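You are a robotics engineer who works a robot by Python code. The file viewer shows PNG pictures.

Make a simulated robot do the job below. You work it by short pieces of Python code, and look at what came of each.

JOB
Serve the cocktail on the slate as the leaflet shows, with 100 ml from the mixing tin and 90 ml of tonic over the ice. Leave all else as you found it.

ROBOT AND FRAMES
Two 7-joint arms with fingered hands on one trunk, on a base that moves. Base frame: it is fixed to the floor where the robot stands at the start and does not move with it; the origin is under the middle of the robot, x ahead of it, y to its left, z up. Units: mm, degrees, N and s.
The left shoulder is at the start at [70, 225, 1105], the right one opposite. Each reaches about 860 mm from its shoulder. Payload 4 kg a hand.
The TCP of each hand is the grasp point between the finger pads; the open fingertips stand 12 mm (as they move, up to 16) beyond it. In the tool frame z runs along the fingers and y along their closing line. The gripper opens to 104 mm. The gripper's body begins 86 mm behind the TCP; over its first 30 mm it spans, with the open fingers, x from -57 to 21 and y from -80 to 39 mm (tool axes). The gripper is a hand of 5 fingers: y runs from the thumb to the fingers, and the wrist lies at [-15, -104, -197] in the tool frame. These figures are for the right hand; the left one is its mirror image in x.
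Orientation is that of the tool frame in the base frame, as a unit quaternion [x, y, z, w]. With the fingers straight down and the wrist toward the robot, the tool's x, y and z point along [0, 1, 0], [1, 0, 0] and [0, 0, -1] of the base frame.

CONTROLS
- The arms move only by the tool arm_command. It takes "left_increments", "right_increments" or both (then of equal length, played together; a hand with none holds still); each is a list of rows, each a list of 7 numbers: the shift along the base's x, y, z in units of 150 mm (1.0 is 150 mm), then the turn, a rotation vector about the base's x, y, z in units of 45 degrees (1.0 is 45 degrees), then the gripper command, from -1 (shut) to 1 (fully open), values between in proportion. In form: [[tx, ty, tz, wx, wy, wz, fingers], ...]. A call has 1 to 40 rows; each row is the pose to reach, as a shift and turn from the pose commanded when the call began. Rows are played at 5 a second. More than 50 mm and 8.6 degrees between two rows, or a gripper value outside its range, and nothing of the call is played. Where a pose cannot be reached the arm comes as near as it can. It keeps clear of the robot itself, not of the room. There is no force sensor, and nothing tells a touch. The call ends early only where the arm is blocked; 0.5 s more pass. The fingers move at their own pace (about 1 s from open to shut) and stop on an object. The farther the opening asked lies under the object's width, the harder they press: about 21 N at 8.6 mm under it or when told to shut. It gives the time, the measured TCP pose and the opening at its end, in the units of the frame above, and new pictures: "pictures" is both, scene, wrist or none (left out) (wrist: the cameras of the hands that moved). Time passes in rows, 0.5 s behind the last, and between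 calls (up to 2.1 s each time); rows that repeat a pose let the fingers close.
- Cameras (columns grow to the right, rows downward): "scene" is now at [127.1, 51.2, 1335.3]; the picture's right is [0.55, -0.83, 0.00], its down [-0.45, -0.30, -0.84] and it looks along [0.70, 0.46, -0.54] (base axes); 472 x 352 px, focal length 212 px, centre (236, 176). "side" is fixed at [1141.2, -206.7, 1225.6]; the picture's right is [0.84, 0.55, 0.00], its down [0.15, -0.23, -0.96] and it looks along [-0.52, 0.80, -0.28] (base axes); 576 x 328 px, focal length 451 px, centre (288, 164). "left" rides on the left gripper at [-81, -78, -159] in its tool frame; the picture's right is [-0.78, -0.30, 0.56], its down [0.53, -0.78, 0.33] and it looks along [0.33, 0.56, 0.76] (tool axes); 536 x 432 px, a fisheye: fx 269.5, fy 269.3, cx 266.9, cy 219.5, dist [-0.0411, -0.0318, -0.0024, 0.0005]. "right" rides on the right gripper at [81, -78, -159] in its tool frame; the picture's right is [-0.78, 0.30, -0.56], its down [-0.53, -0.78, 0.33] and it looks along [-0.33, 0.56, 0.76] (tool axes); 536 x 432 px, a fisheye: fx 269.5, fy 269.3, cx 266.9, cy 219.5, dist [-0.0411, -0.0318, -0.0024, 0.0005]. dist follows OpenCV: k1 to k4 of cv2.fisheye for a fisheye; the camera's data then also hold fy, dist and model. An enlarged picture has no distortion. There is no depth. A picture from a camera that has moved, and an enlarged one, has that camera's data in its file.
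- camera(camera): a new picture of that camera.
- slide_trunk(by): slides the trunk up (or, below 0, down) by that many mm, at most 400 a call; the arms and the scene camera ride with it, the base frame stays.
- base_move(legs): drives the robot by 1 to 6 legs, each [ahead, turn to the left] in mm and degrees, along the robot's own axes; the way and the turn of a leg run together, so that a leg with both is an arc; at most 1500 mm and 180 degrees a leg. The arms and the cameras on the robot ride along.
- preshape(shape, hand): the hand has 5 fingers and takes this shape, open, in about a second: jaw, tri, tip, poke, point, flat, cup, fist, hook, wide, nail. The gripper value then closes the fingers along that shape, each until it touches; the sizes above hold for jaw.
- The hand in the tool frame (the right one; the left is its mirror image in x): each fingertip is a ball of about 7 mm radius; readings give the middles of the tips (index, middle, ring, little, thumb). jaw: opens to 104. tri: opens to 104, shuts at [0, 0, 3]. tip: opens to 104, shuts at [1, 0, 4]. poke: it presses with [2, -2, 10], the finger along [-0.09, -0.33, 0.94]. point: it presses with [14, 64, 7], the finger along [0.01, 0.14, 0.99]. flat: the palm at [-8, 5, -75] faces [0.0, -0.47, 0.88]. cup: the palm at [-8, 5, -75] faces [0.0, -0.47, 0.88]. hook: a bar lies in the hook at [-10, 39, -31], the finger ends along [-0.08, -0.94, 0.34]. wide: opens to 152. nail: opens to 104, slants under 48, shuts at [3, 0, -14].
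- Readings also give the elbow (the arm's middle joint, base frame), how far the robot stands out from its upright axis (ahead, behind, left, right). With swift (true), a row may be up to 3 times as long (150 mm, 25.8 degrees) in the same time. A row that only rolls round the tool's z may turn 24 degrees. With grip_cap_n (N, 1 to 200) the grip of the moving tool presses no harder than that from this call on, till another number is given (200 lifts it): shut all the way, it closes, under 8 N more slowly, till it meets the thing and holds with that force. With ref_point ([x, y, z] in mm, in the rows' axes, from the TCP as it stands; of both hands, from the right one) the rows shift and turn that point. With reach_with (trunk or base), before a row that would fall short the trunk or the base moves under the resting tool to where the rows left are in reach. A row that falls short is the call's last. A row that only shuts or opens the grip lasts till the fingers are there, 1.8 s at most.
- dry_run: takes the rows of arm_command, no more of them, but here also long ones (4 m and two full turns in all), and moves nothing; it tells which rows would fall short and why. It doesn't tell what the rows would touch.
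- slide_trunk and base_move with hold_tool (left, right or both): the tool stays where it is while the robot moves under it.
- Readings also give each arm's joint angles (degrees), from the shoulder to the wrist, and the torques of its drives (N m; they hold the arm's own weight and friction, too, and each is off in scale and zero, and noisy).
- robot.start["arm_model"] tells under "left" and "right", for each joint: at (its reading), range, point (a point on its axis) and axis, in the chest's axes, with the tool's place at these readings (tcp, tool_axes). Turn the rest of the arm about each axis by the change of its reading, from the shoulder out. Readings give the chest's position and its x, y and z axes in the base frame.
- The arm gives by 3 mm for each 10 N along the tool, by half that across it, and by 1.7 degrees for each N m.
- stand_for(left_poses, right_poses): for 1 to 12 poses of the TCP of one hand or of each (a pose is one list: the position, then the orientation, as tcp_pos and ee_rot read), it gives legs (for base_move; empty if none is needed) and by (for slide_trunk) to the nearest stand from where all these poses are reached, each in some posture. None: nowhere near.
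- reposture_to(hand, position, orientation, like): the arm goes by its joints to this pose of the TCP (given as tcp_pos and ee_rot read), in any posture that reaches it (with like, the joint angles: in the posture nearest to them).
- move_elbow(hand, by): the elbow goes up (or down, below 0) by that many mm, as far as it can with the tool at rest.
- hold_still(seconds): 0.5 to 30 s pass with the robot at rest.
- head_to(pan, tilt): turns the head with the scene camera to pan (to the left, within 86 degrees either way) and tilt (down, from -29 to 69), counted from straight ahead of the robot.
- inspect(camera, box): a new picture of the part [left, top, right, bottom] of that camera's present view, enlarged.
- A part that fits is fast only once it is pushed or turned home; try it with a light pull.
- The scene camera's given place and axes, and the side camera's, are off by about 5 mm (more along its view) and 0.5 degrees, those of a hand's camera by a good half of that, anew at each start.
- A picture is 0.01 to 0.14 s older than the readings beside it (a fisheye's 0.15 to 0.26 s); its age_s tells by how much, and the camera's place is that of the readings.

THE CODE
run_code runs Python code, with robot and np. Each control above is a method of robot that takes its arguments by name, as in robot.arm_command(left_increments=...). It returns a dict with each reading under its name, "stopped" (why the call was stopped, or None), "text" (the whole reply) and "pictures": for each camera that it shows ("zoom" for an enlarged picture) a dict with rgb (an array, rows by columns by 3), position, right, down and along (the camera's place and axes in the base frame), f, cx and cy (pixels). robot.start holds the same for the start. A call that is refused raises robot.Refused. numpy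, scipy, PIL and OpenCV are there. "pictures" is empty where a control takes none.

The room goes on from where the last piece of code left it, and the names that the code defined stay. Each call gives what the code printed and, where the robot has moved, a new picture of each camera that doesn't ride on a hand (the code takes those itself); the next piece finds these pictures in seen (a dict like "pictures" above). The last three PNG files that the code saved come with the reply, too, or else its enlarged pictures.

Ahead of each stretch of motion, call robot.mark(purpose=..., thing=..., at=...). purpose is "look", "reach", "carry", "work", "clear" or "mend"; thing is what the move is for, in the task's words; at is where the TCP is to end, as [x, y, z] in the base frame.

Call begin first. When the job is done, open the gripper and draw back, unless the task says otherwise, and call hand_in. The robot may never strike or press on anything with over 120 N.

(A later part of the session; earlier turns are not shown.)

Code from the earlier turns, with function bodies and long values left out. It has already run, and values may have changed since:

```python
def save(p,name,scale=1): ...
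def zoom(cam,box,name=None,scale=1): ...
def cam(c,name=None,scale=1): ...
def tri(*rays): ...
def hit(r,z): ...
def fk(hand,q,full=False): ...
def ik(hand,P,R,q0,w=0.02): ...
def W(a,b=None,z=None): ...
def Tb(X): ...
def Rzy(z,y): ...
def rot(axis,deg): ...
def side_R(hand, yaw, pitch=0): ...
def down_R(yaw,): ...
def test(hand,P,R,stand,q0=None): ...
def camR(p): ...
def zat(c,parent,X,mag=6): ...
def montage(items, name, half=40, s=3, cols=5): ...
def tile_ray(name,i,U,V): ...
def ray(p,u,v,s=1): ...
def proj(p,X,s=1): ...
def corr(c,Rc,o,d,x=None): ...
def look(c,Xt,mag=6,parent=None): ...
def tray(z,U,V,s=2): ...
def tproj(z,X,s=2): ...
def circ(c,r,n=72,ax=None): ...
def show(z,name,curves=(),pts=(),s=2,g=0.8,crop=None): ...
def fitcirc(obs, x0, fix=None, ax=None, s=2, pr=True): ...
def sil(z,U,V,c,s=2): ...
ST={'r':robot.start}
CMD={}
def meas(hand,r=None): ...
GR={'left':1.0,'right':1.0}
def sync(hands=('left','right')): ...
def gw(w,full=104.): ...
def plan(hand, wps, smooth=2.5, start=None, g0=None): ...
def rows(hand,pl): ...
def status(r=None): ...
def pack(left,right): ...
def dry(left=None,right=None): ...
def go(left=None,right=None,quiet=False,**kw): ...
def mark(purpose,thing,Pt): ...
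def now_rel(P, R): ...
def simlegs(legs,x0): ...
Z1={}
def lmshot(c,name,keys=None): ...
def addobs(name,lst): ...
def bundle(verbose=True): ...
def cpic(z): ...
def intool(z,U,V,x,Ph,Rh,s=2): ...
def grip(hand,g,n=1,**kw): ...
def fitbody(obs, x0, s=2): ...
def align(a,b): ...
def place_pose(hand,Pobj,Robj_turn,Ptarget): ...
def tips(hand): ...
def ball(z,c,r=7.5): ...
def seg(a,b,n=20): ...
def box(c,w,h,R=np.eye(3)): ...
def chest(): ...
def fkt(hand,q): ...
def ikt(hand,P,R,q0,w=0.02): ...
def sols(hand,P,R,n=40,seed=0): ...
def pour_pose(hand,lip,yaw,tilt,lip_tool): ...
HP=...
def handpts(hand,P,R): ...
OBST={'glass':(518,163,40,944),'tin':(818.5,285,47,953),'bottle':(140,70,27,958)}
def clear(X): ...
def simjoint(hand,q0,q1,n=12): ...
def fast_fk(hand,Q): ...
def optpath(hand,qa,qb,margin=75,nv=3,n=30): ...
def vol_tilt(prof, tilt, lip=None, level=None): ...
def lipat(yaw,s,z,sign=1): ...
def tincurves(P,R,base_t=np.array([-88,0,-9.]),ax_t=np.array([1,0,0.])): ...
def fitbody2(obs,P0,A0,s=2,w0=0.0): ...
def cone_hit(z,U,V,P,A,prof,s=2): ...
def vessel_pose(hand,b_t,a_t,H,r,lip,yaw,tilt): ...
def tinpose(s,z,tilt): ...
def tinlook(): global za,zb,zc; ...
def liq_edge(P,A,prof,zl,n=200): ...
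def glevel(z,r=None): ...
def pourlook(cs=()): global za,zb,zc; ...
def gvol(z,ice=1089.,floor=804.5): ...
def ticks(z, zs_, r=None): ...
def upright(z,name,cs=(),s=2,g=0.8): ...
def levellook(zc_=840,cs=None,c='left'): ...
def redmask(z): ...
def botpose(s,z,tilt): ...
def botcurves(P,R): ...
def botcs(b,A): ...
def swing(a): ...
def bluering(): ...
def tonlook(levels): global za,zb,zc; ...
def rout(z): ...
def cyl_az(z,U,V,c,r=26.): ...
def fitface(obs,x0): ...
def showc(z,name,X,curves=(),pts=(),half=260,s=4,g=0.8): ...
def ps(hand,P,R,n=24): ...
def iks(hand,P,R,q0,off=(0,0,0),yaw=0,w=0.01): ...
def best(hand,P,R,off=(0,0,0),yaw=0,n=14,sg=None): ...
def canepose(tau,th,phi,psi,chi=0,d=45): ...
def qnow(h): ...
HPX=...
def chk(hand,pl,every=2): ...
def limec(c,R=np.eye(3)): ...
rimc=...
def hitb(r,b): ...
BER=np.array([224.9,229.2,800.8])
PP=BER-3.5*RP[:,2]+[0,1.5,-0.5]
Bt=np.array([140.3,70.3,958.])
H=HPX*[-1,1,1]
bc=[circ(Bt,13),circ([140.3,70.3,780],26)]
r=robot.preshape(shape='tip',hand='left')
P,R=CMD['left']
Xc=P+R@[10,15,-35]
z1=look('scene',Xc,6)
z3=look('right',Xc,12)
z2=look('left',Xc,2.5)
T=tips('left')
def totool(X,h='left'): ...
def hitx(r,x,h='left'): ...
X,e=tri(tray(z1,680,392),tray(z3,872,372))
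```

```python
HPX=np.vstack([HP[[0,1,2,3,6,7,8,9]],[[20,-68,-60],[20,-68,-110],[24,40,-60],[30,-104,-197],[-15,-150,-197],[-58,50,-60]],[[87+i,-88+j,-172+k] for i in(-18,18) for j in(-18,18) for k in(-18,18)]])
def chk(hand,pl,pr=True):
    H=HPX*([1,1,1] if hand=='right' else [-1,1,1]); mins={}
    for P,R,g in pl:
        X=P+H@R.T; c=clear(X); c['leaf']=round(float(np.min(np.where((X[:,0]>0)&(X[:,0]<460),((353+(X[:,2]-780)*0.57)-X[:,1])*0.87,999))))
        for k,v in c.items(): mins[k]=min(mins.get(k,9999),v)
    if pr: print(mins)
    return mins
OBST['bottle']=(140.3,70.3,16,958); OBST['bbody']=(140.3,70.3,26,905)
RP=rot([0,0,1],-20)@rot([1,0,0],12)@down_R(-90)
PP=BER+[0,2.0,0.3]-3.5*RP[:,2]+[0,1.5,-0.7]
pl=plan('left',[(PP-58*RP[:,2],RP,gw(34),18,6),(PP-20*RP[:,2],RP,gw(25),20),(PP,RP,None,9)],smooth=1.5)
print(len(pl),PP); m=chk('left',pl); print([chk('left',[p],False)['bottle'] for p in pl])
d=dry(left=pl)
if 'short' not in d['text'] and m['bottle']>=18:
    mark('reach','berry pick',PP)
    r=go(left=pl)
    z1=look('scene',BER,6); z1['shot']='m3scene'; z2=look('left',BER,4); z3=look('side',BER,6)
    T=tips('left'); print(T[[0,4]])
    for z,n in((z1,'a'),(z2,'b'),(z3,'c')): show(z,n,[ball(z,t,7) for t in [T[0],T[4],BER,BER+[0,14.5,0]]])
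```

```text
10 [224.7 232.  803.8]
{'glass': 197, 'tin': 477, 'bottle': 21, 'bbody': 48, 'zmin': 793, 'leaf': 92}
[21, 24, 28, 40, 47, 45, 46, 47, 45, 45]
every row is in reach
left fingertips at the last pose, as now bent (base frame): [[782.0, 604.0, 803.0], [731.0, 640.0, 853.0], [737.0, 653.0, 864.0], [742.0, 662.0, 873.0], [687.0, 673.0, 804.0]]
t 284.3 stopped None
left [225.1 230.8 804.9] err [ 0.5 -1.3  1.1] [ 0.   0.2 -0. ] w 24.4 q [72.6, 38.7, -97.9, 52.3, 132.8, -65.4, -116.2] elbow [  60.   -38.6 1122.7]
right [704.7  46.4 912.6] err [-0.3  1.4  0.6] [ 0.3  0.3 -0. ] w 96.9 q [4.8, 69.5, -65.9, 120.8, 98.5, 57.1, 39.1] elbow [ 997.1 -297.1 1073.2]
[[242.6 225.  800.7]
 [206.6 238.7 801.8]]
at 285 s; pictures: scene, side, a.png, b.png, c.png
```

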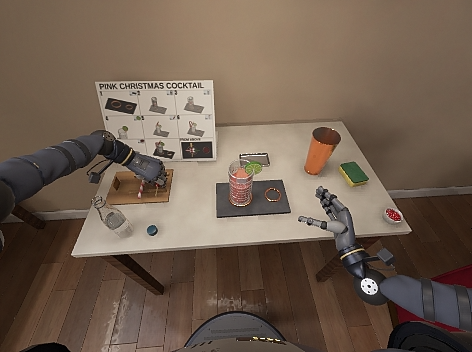

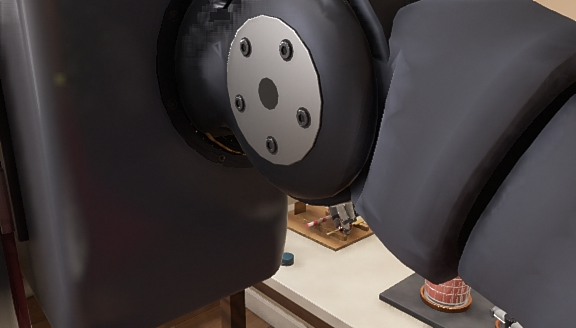

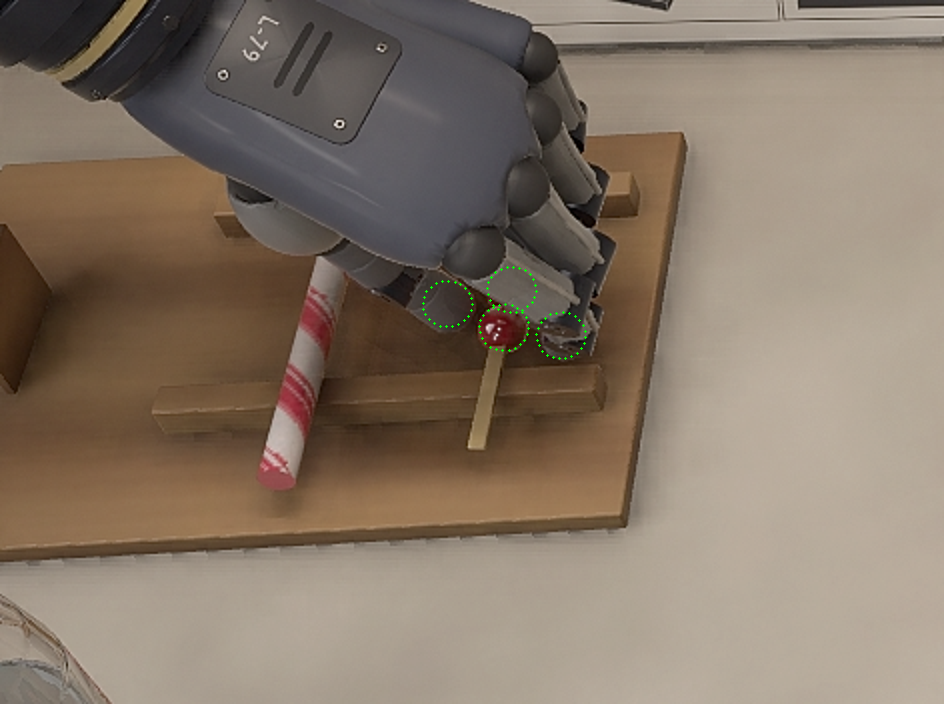

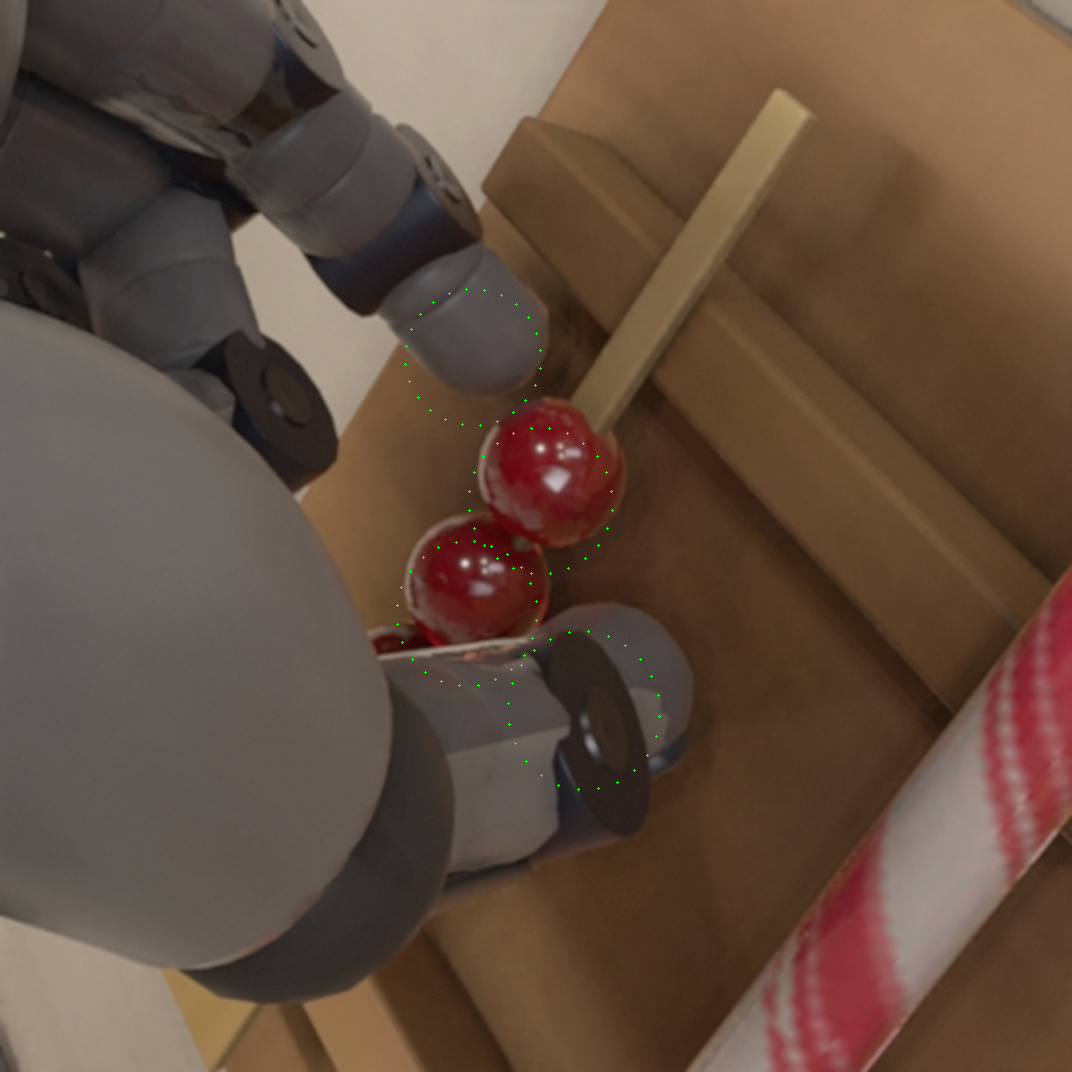

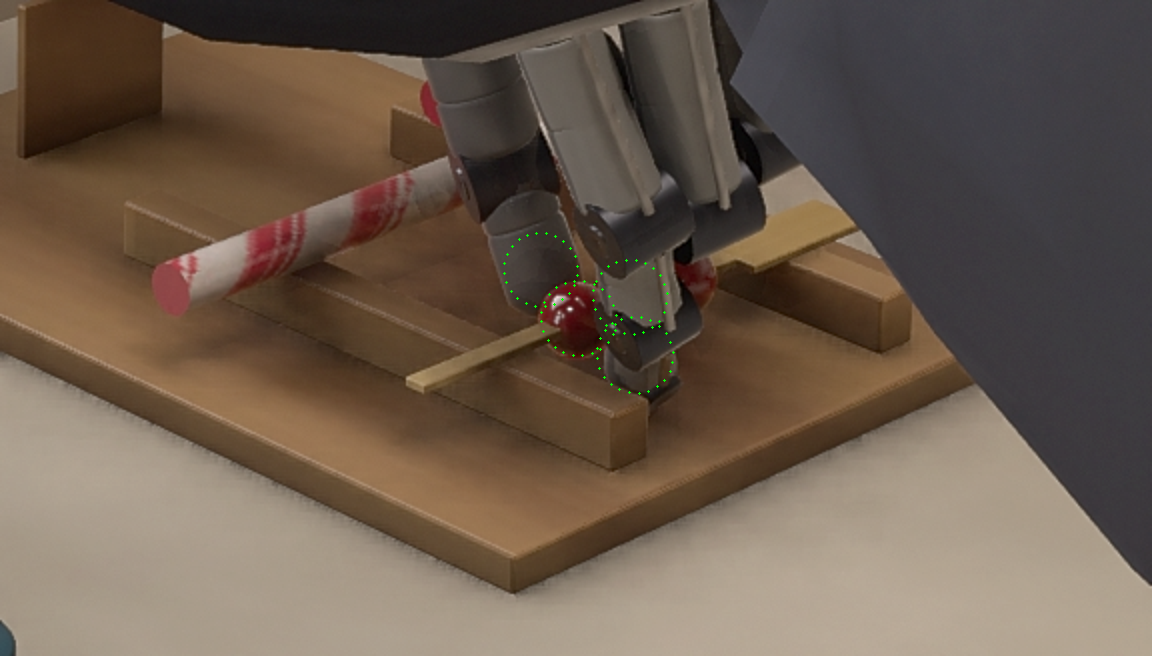

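```python
r=grip('left',-1,grip_cap_n=7)
print(np.array(r['left_fingertips'])[[0,1,4]])
z1=look('scene',BER,6); z1['shot']='m3scene'; z2=look('left',BER,4); z3=look('side',BER,6)
T=tips('left'); print(T[[0,4]])
for z,n in((z1,'a'),(z2,'b'),(z3,'c')): show(z,n,[ball(z,t,7) for t in [BER,BER+[0,14.5,0]]])
```

```text
t 287.9 stopped None
left [224.8 230.8 805. ] err [ 0.1 -1.2  1.2] [0.  0.3 0. ] w 10.0 q [72.6, 38.8, -97.9, 52.4, 132.7, -65.4, -116.2] elbow [  60.   -38.6 1122.7]
right [704.7  46.4 912.5] err [-0.3  1.4  0.5] [ 0.3  0.3 -0. ] w 96.9 q [4.8, 69.5, -65.9, 120.8, 98.5, 57.1, 39.1] elbow [ 997.1 -297.1 1073.2]
[[ -0.9  13.6   4.6]
 [  8.7  -4.4 -48.8]
 [  0.1 -11.5   2.3]]
[[237.6 226.2 800.2]
 [214.2 235.3 802.8]]
at 288 s; pictures: scene, side, a.png, b.png, c.png
```

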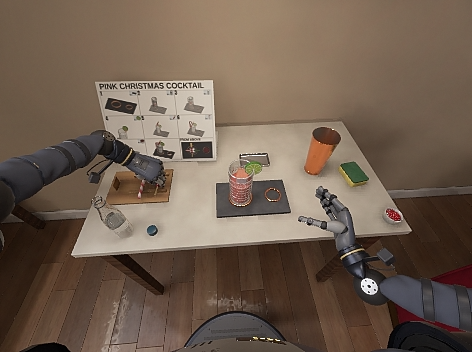

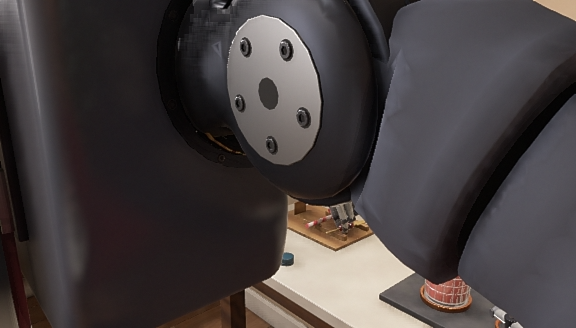

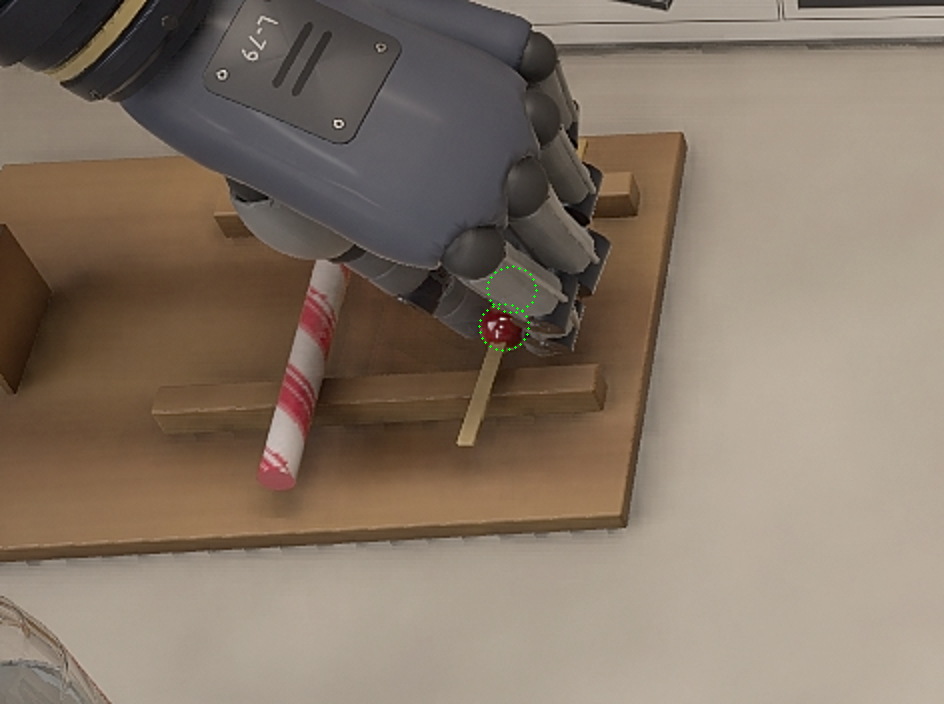

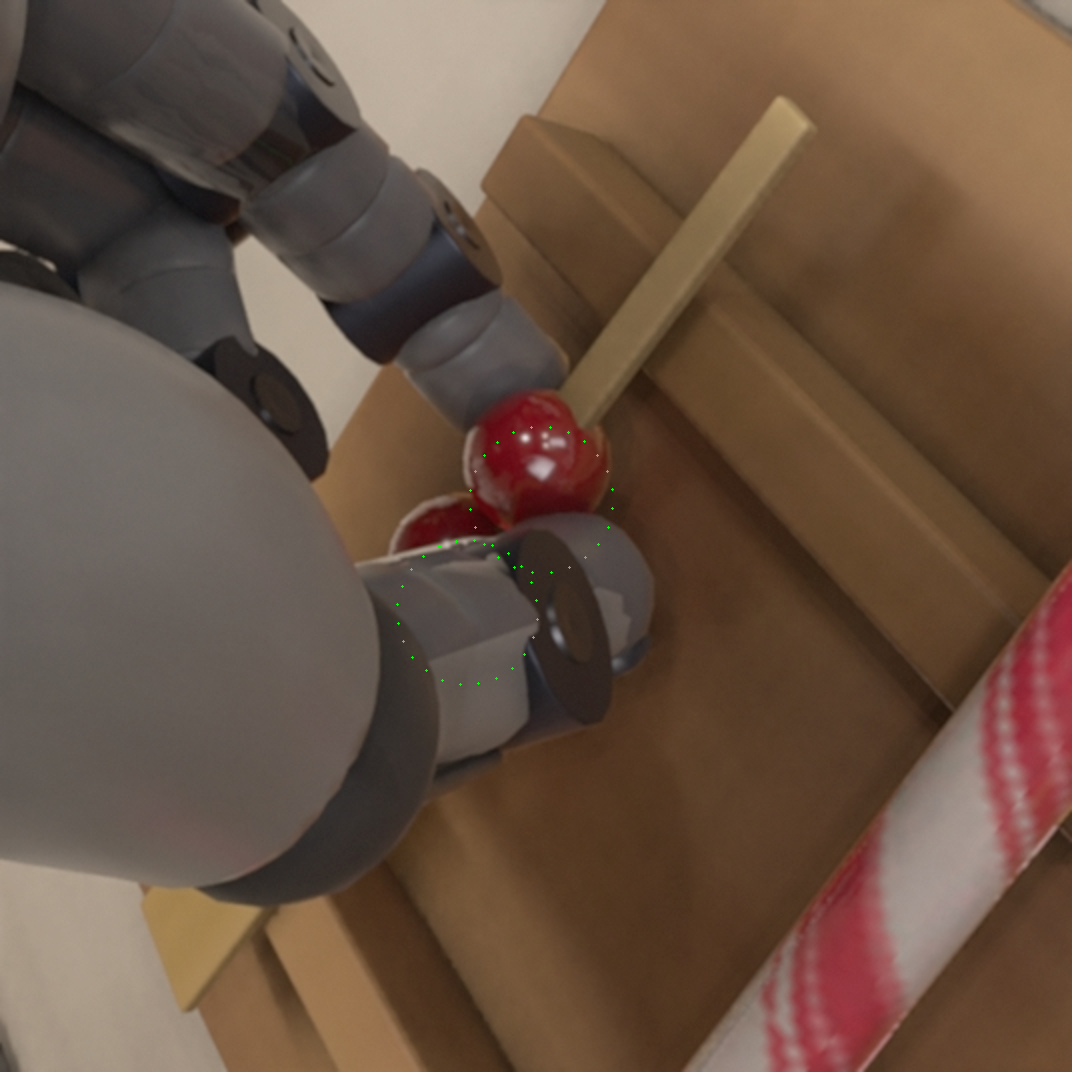

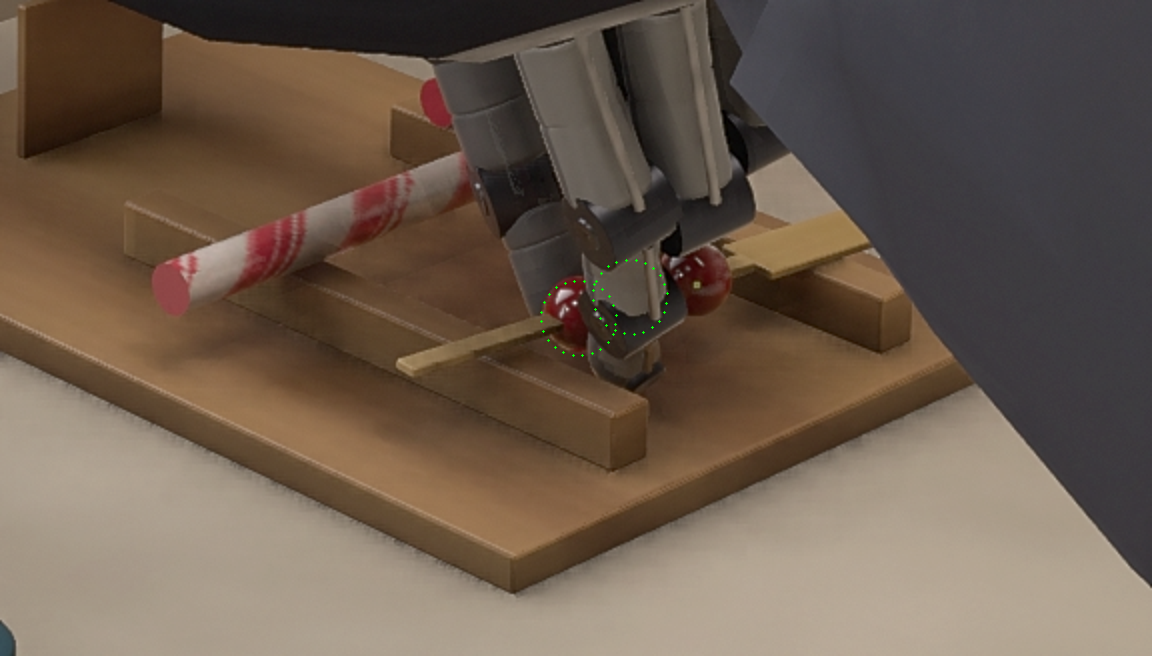

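```python
mark('carry','berry pick',[514,152,948])
P0=CMD['left'][0].copy()
r=go(left=plan('left',[(P0+[0,0,12],None,None,8),(P0+[5,0,45],None,None,20)],smooth=1.2))
X=BER+[5,10,45]
z1=look('scene',X,6); z1['shot']='m3scene'; z2=look('left',X,3); z3=look('right',X,12)
def pickc(b1,d=np.array([0,1,0.])): return [seg(b1-43.5*d,b1+75*d,30)]
for z,n in((z1,'a'),(z2,'b'),(z3,'c')): show(z,n,pickc(BER+[5,0,45]))
```

```text
t 289.8 stopped None
left [230.2 229.7 849.8] err [ 0.5 -2.3  1. ] [ 0.1  0.2 -0. ] w 12.5 q [77.4, 41.8, -98.3, 59.0, 131.5, -66.2, -110.6] elbow [  46.9  -41.  1148.2]
right [704.5  46.2 912.5] err [-0.5  1.2  0.5] [ 0.2  0.3 -0. ] w 96.9 q [4.8, 69.2, -66.0, 120.3, 98.2, 57.2, 39.4] elbow [ 997.1 -297.1 1073.2]
at 290 s; pictures: scene, side, a.png, b.png, c.png
```

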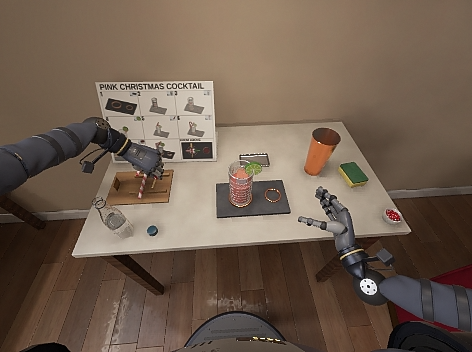

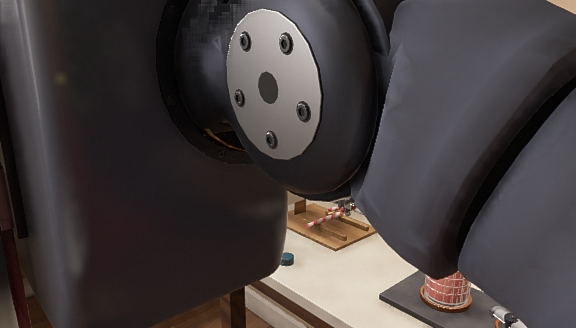

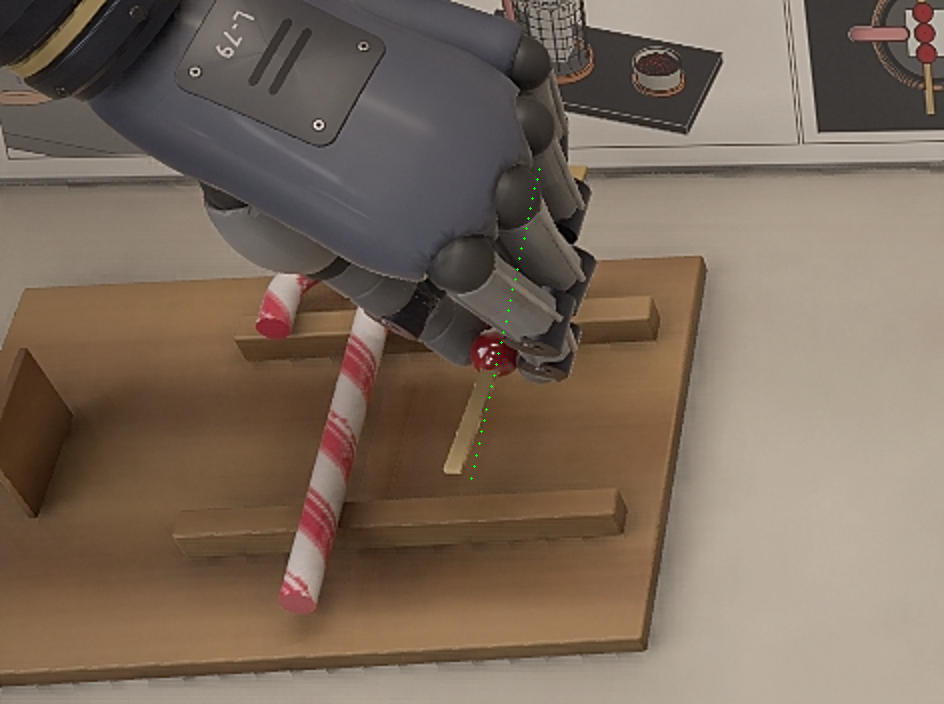

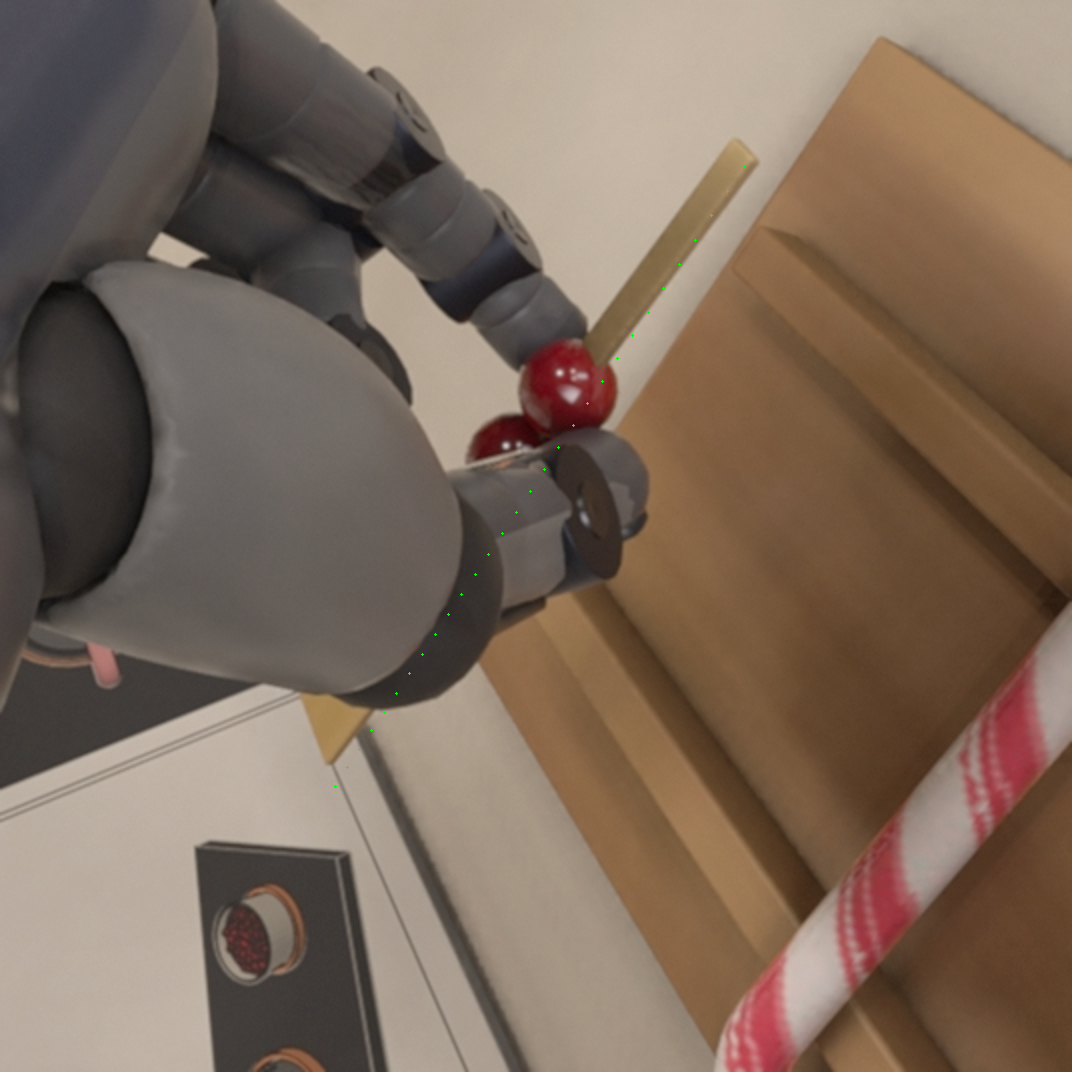

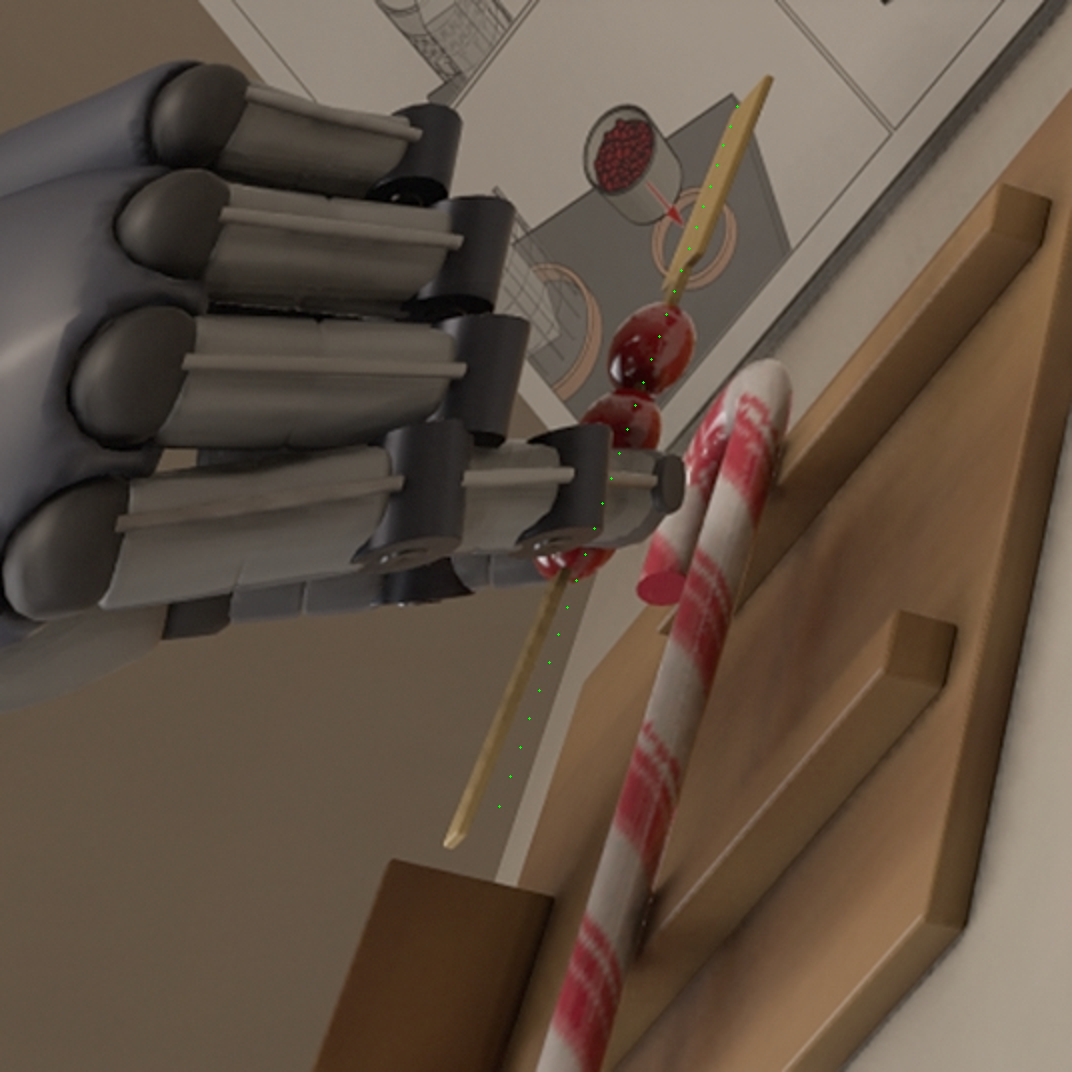

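```python
tp,e=tri(tray(z1,452,471),tray(z2,747,150)); print('tip',tp,e, tri(tray(z1,452,471),tray(z3,450,843)))
b1,e=tri(tray(z1,493,353),tray(z2,568,388)); print('b1',b1,e)
print('paddle R',tri(tray(z1,587,167),tray(z3,771,77)),'paddle L',tri(tray(z2,330,764),tray(z3,733,100)))
d=(b1-tp)/np.linalg.norm(b1-tp); print(d,np.degrees(np.arctan2(d[0],d[1])),np.degrees(np.arcsin(d[2])),np.linalg.norm(b1-tp))
```

```text
tip [226.6 183.  852.1] [0.7, 0.7] (array([226. , 183.4, 850.8]), [1.3, 1.3])
b1 [230.6 225.5 851.2] [0.8, 0.8]
paddle R (array([244.3, 302.4, 845.8]), [1.4, 1.4]) paddle L (array([232.7, 302.7, 847.2]), [0.7, 0.7])
[ 0.1  1.  -0. ] 5.349638767794029 -1.1428679758902724 42.61220579815219
at 290 s; pictures: none, as the robot has not moved
```

```python
P0,R0=CMD['left']
b1in=R0.T@(np.array([229.6,227.5,847.5])-P0)
RP2=rot([0,1,0],-7)@rot([1,0,0],1.5)@rot([0,0,1],4.5)@R0
B1T=np.array([513.5,148.8,944.8])
Pov=B1T+[0,0,14]-RP2@b1in
print(Pov)
pl=plan('left',[([290,215,925],None,None,32),([400,180,992],RP2,None,40),(Pov+[-30,3,24],RP2,None,32),(Pov+[0,0,10],RP2,None,18),(Pov,RP2,None,10)],smooth=2.2)
print(len(pl)); m=chk('left',pl)
for p in pl: print(p[0],end='')
d=dry(left=pl)
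if 'short' not in d['text'] and m['bottle']>=18:
    mark('carry','berry pick',Pov-[0,0,14])
    r=go(left=pl)
    X=B1T+[10,15,14]
    z1=look('scene',X,6); z1['shot']='m3scene'; z2=look('left',X,3); z3=look('right',X,6)
    for z,n in((z1,'a'),(z2,'b'),(z3,'c')): show(z,n,pickc(B1T+[0,0,14])+rimc)
```

```text
[513.  153.3 960.2]
15
{'glass': 16, 'tin': 219, 'bottle': 51, 'bbody': 86, 'zmin': 843, 'leaf': 118}
[234.1 230.7 854.5][245.8 227.5 869.2][263.6 222.4 891.7][283.9 216.6 914.4][309.1 208.9 935.5][339.  199.4 954.9][370.1 189.5 973.4][400.6 180.1 985.4][430.2 171.4 988.9][458.6 163.4 986.3][482.5 157.6 981.9][500.3 154.5 975.7][509.7 153.6 968. ][513.  153.3 962.5][513.  153.3 960.2]every row is in reach
left fingertips at the last pose, as now bent (base frame): [[1004.0, 480.0, 959.0], [981.0, 486.0, 1015.0], [985.0, 500.0, 1026.0], [988.0, 508.0, 1034.0], [983.0, 492.0, 957.0]]
t 295.7 stopped None
left [512.8 152.2 960.9] err [-0.2 -1.   0.7] [ 0.   0.  -0.1] w 12.4 q [93.8, 27.7, -104.9, 92.3, 121.2, -37.0, -61.7] elbow [ 117.7    4.2 1209.3]
right [704.6  46.3 912.7] err [-0.4  1.3  0.7] [ 0.3  0.3 -0. ] w 96.9 q [5.0, 70.4, -65.6, 122.2, 99.5, 57.1, 38.3] elbow [1001.1 -296.9 1071.5]
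at 296 s; pictures: scene, side, a.png, b.png, c.png
```

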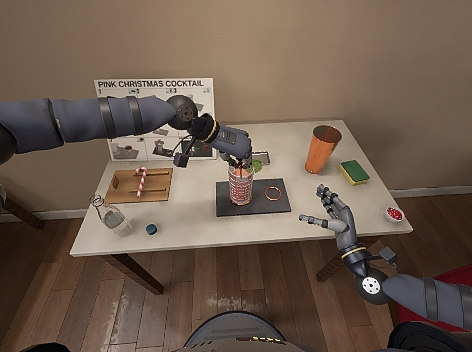

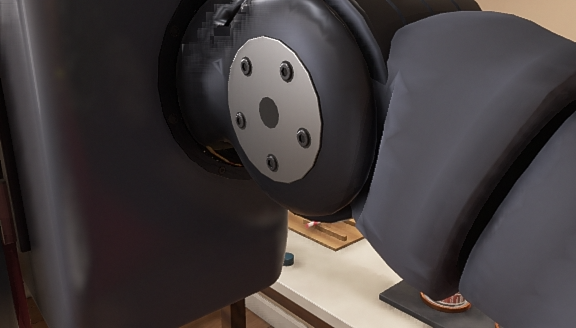

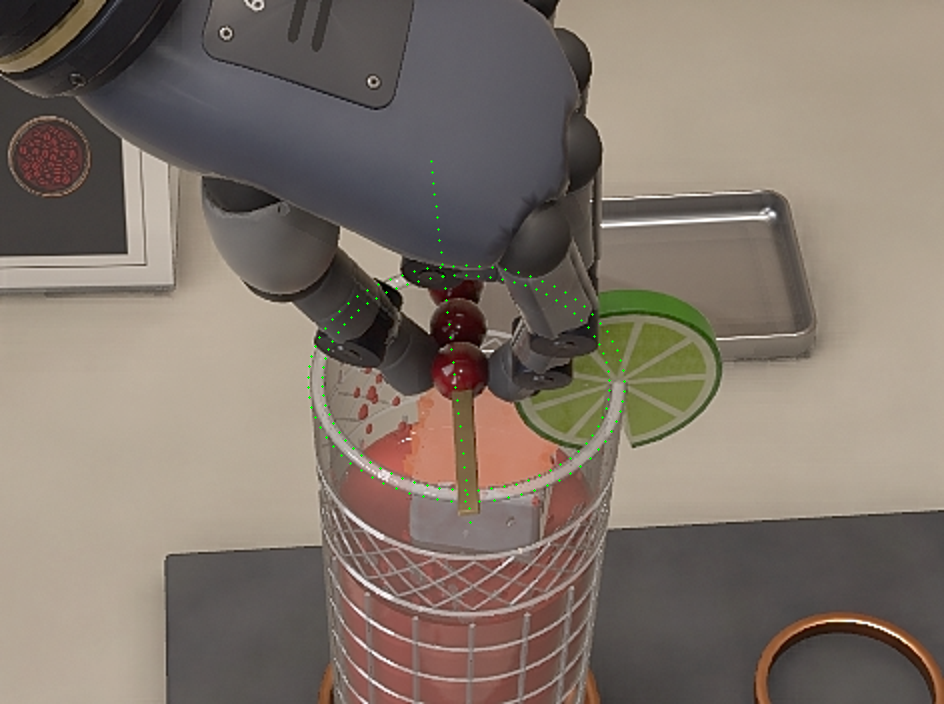

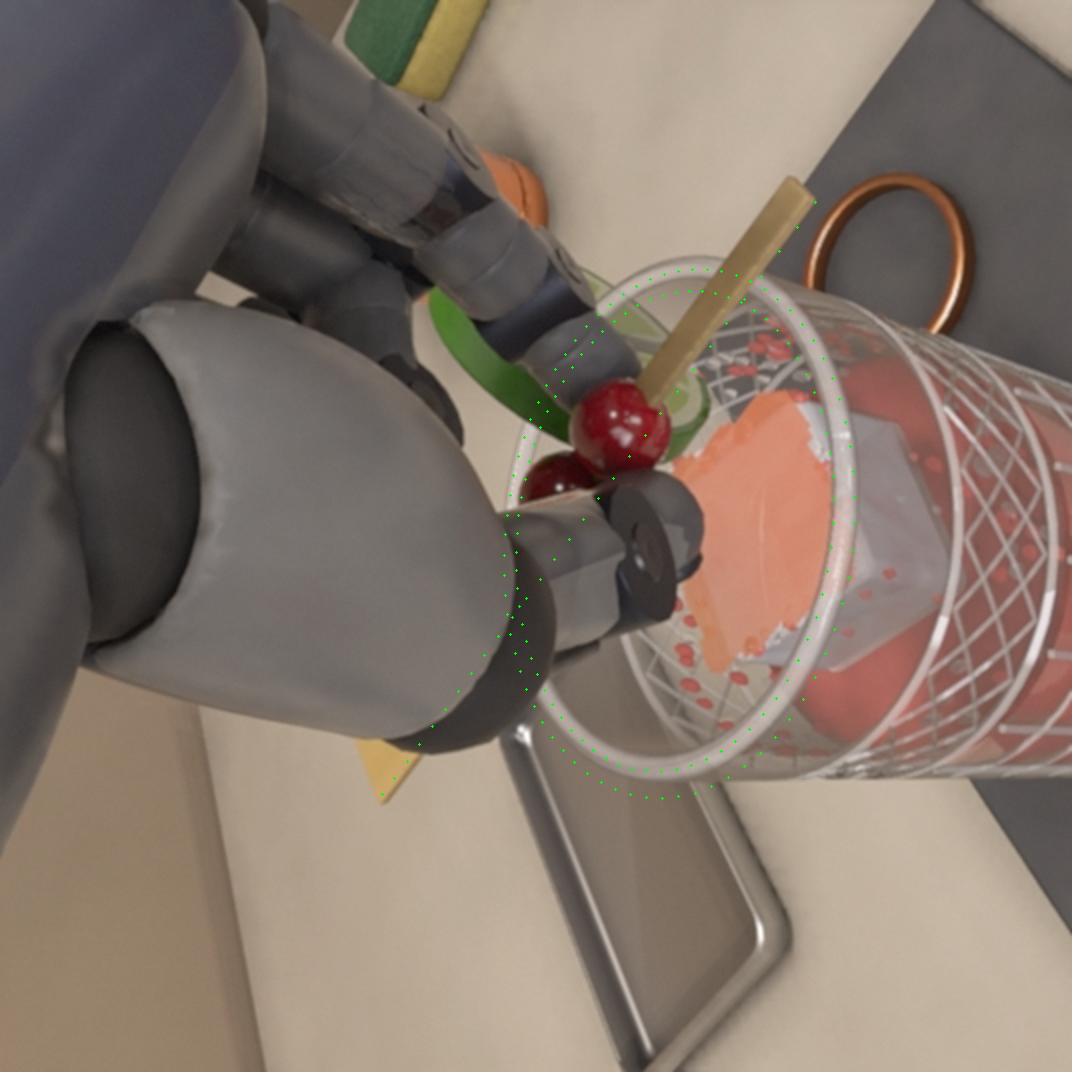

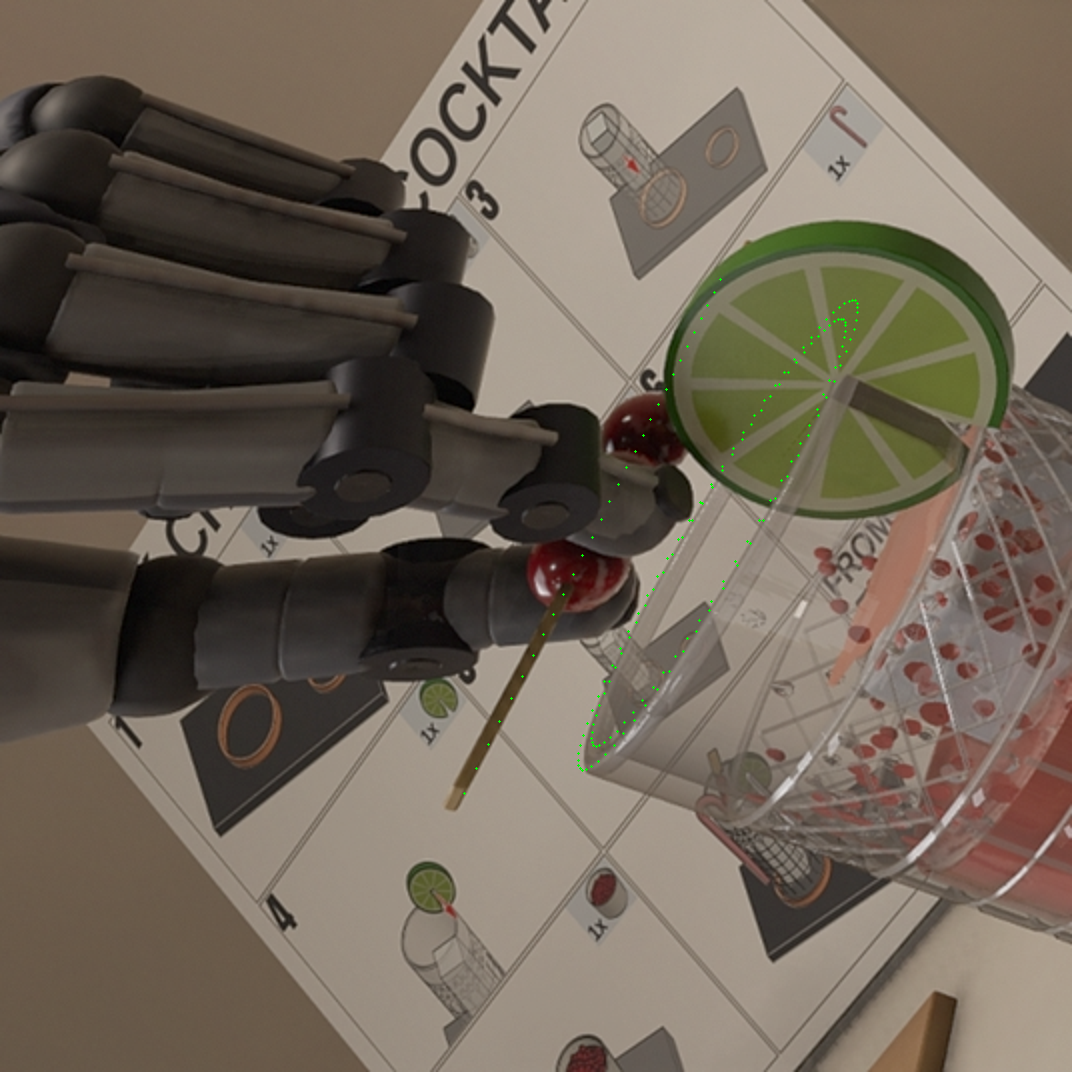

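```python
print('tip',tri(tray(z1,468,513),tray(z3,451,806)),tri(tray(z1,468,513),tray(z2,803,188)))
print('b1',tri(tray(z1,461,371),tray(z3,578,570)),tri(tray(z1,461,371),tray(z2,621,428)))
print('b3',tri(tray(z1,456,283),tray(z3,650,435)))
print('paddle L',tri(tray(z2,383,803),tray(z3,748,241)))
T=tips('left'); print(T)
P,R=meas('left')
print('midPIP',P+R@[15,35,-29],'idxDIP',tri(tray(z1,540,380),tray(z3,546,515)),'idxPIP',tri(tray(z1,568,346),tray(z3,363,485)))
print('lime c',tri(tray(z1,618,378),tray(z3,836,381)))
```

```text
tip (array([512.3, 105.5, 960.2]), [1.4, 1.4]) (array([512.6, 104. , 963.4]), [0.4, 0.4])
b1 (array([514.1, 148.8, 959.5]), [1.7, 1.7]) (array([514.7, 147. , 962.8]), [0.6, 0.6])
b3 (array([515.5, 178.9, 958.8]), [1.3, 1.3])
paddle L (array([517.4, 230.7, 956.3]), [2.1, 2.1])
[[ 525.7  150.4  958.2]
 [ 502.2  149.5 1014.7]
 [ 502.8  163.5 1025.2]
 [ 503.   172.8 1034.2]
 [ 502.2  155.9  957.5]]
midPIP [544.7 150.3 996.5] idxDIP (array([531.6, 137. , 969. ]), [1.1, 1.1]) idxPIP (array([535.5, 125.6, 992.4]), [1.4, 1.4])
lime c (array([554.5, 160.5, 941.9]), [1.0, 1.0])
at 296 s; pictures: none, as the robot has not moved
```

```python
P0,R0=CMD['left']; Pe=P0+[0,0,-15.2]
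mark('carry','berry pick',Pe)
r=go(left=plan('left',[(Pe+[0,0,4],None,None,6),(Pe,None,None,2.5)],smooth=1.0))
X=B1T+[10,15,0]
z1=look('scene',X,6); z1['shot']='m3scene'; z2=look('left',X,3); z3=look('right',X,8)
for z,n in((z1,'a'),(z2,'b'),(z3,'c')): show(z,n)
```

```text
t 297.9 stopped None
left [512.3 152.  946.7] err [-0.7 -1.3  1.7] [ 0.   0.  -0.1] w 12.4 q [92.1, 27.5, -105.2, 92.0, 120.1, -35.9, -62.1] elbow [ 119.9    4.6 1202.9]
right [704.6  46.3 912.6] err [-0.4  1.3  0.6] [ 0.3  0.3 -0. ] w 96.9 q [5.0, 70.4, -65.6, 122.2, 99.5, 57.1, 38.4] elbow [1001.1 -296.9 1071.5]
at 299 s; pictures: scene, side, a.png, b.png, c.png
```

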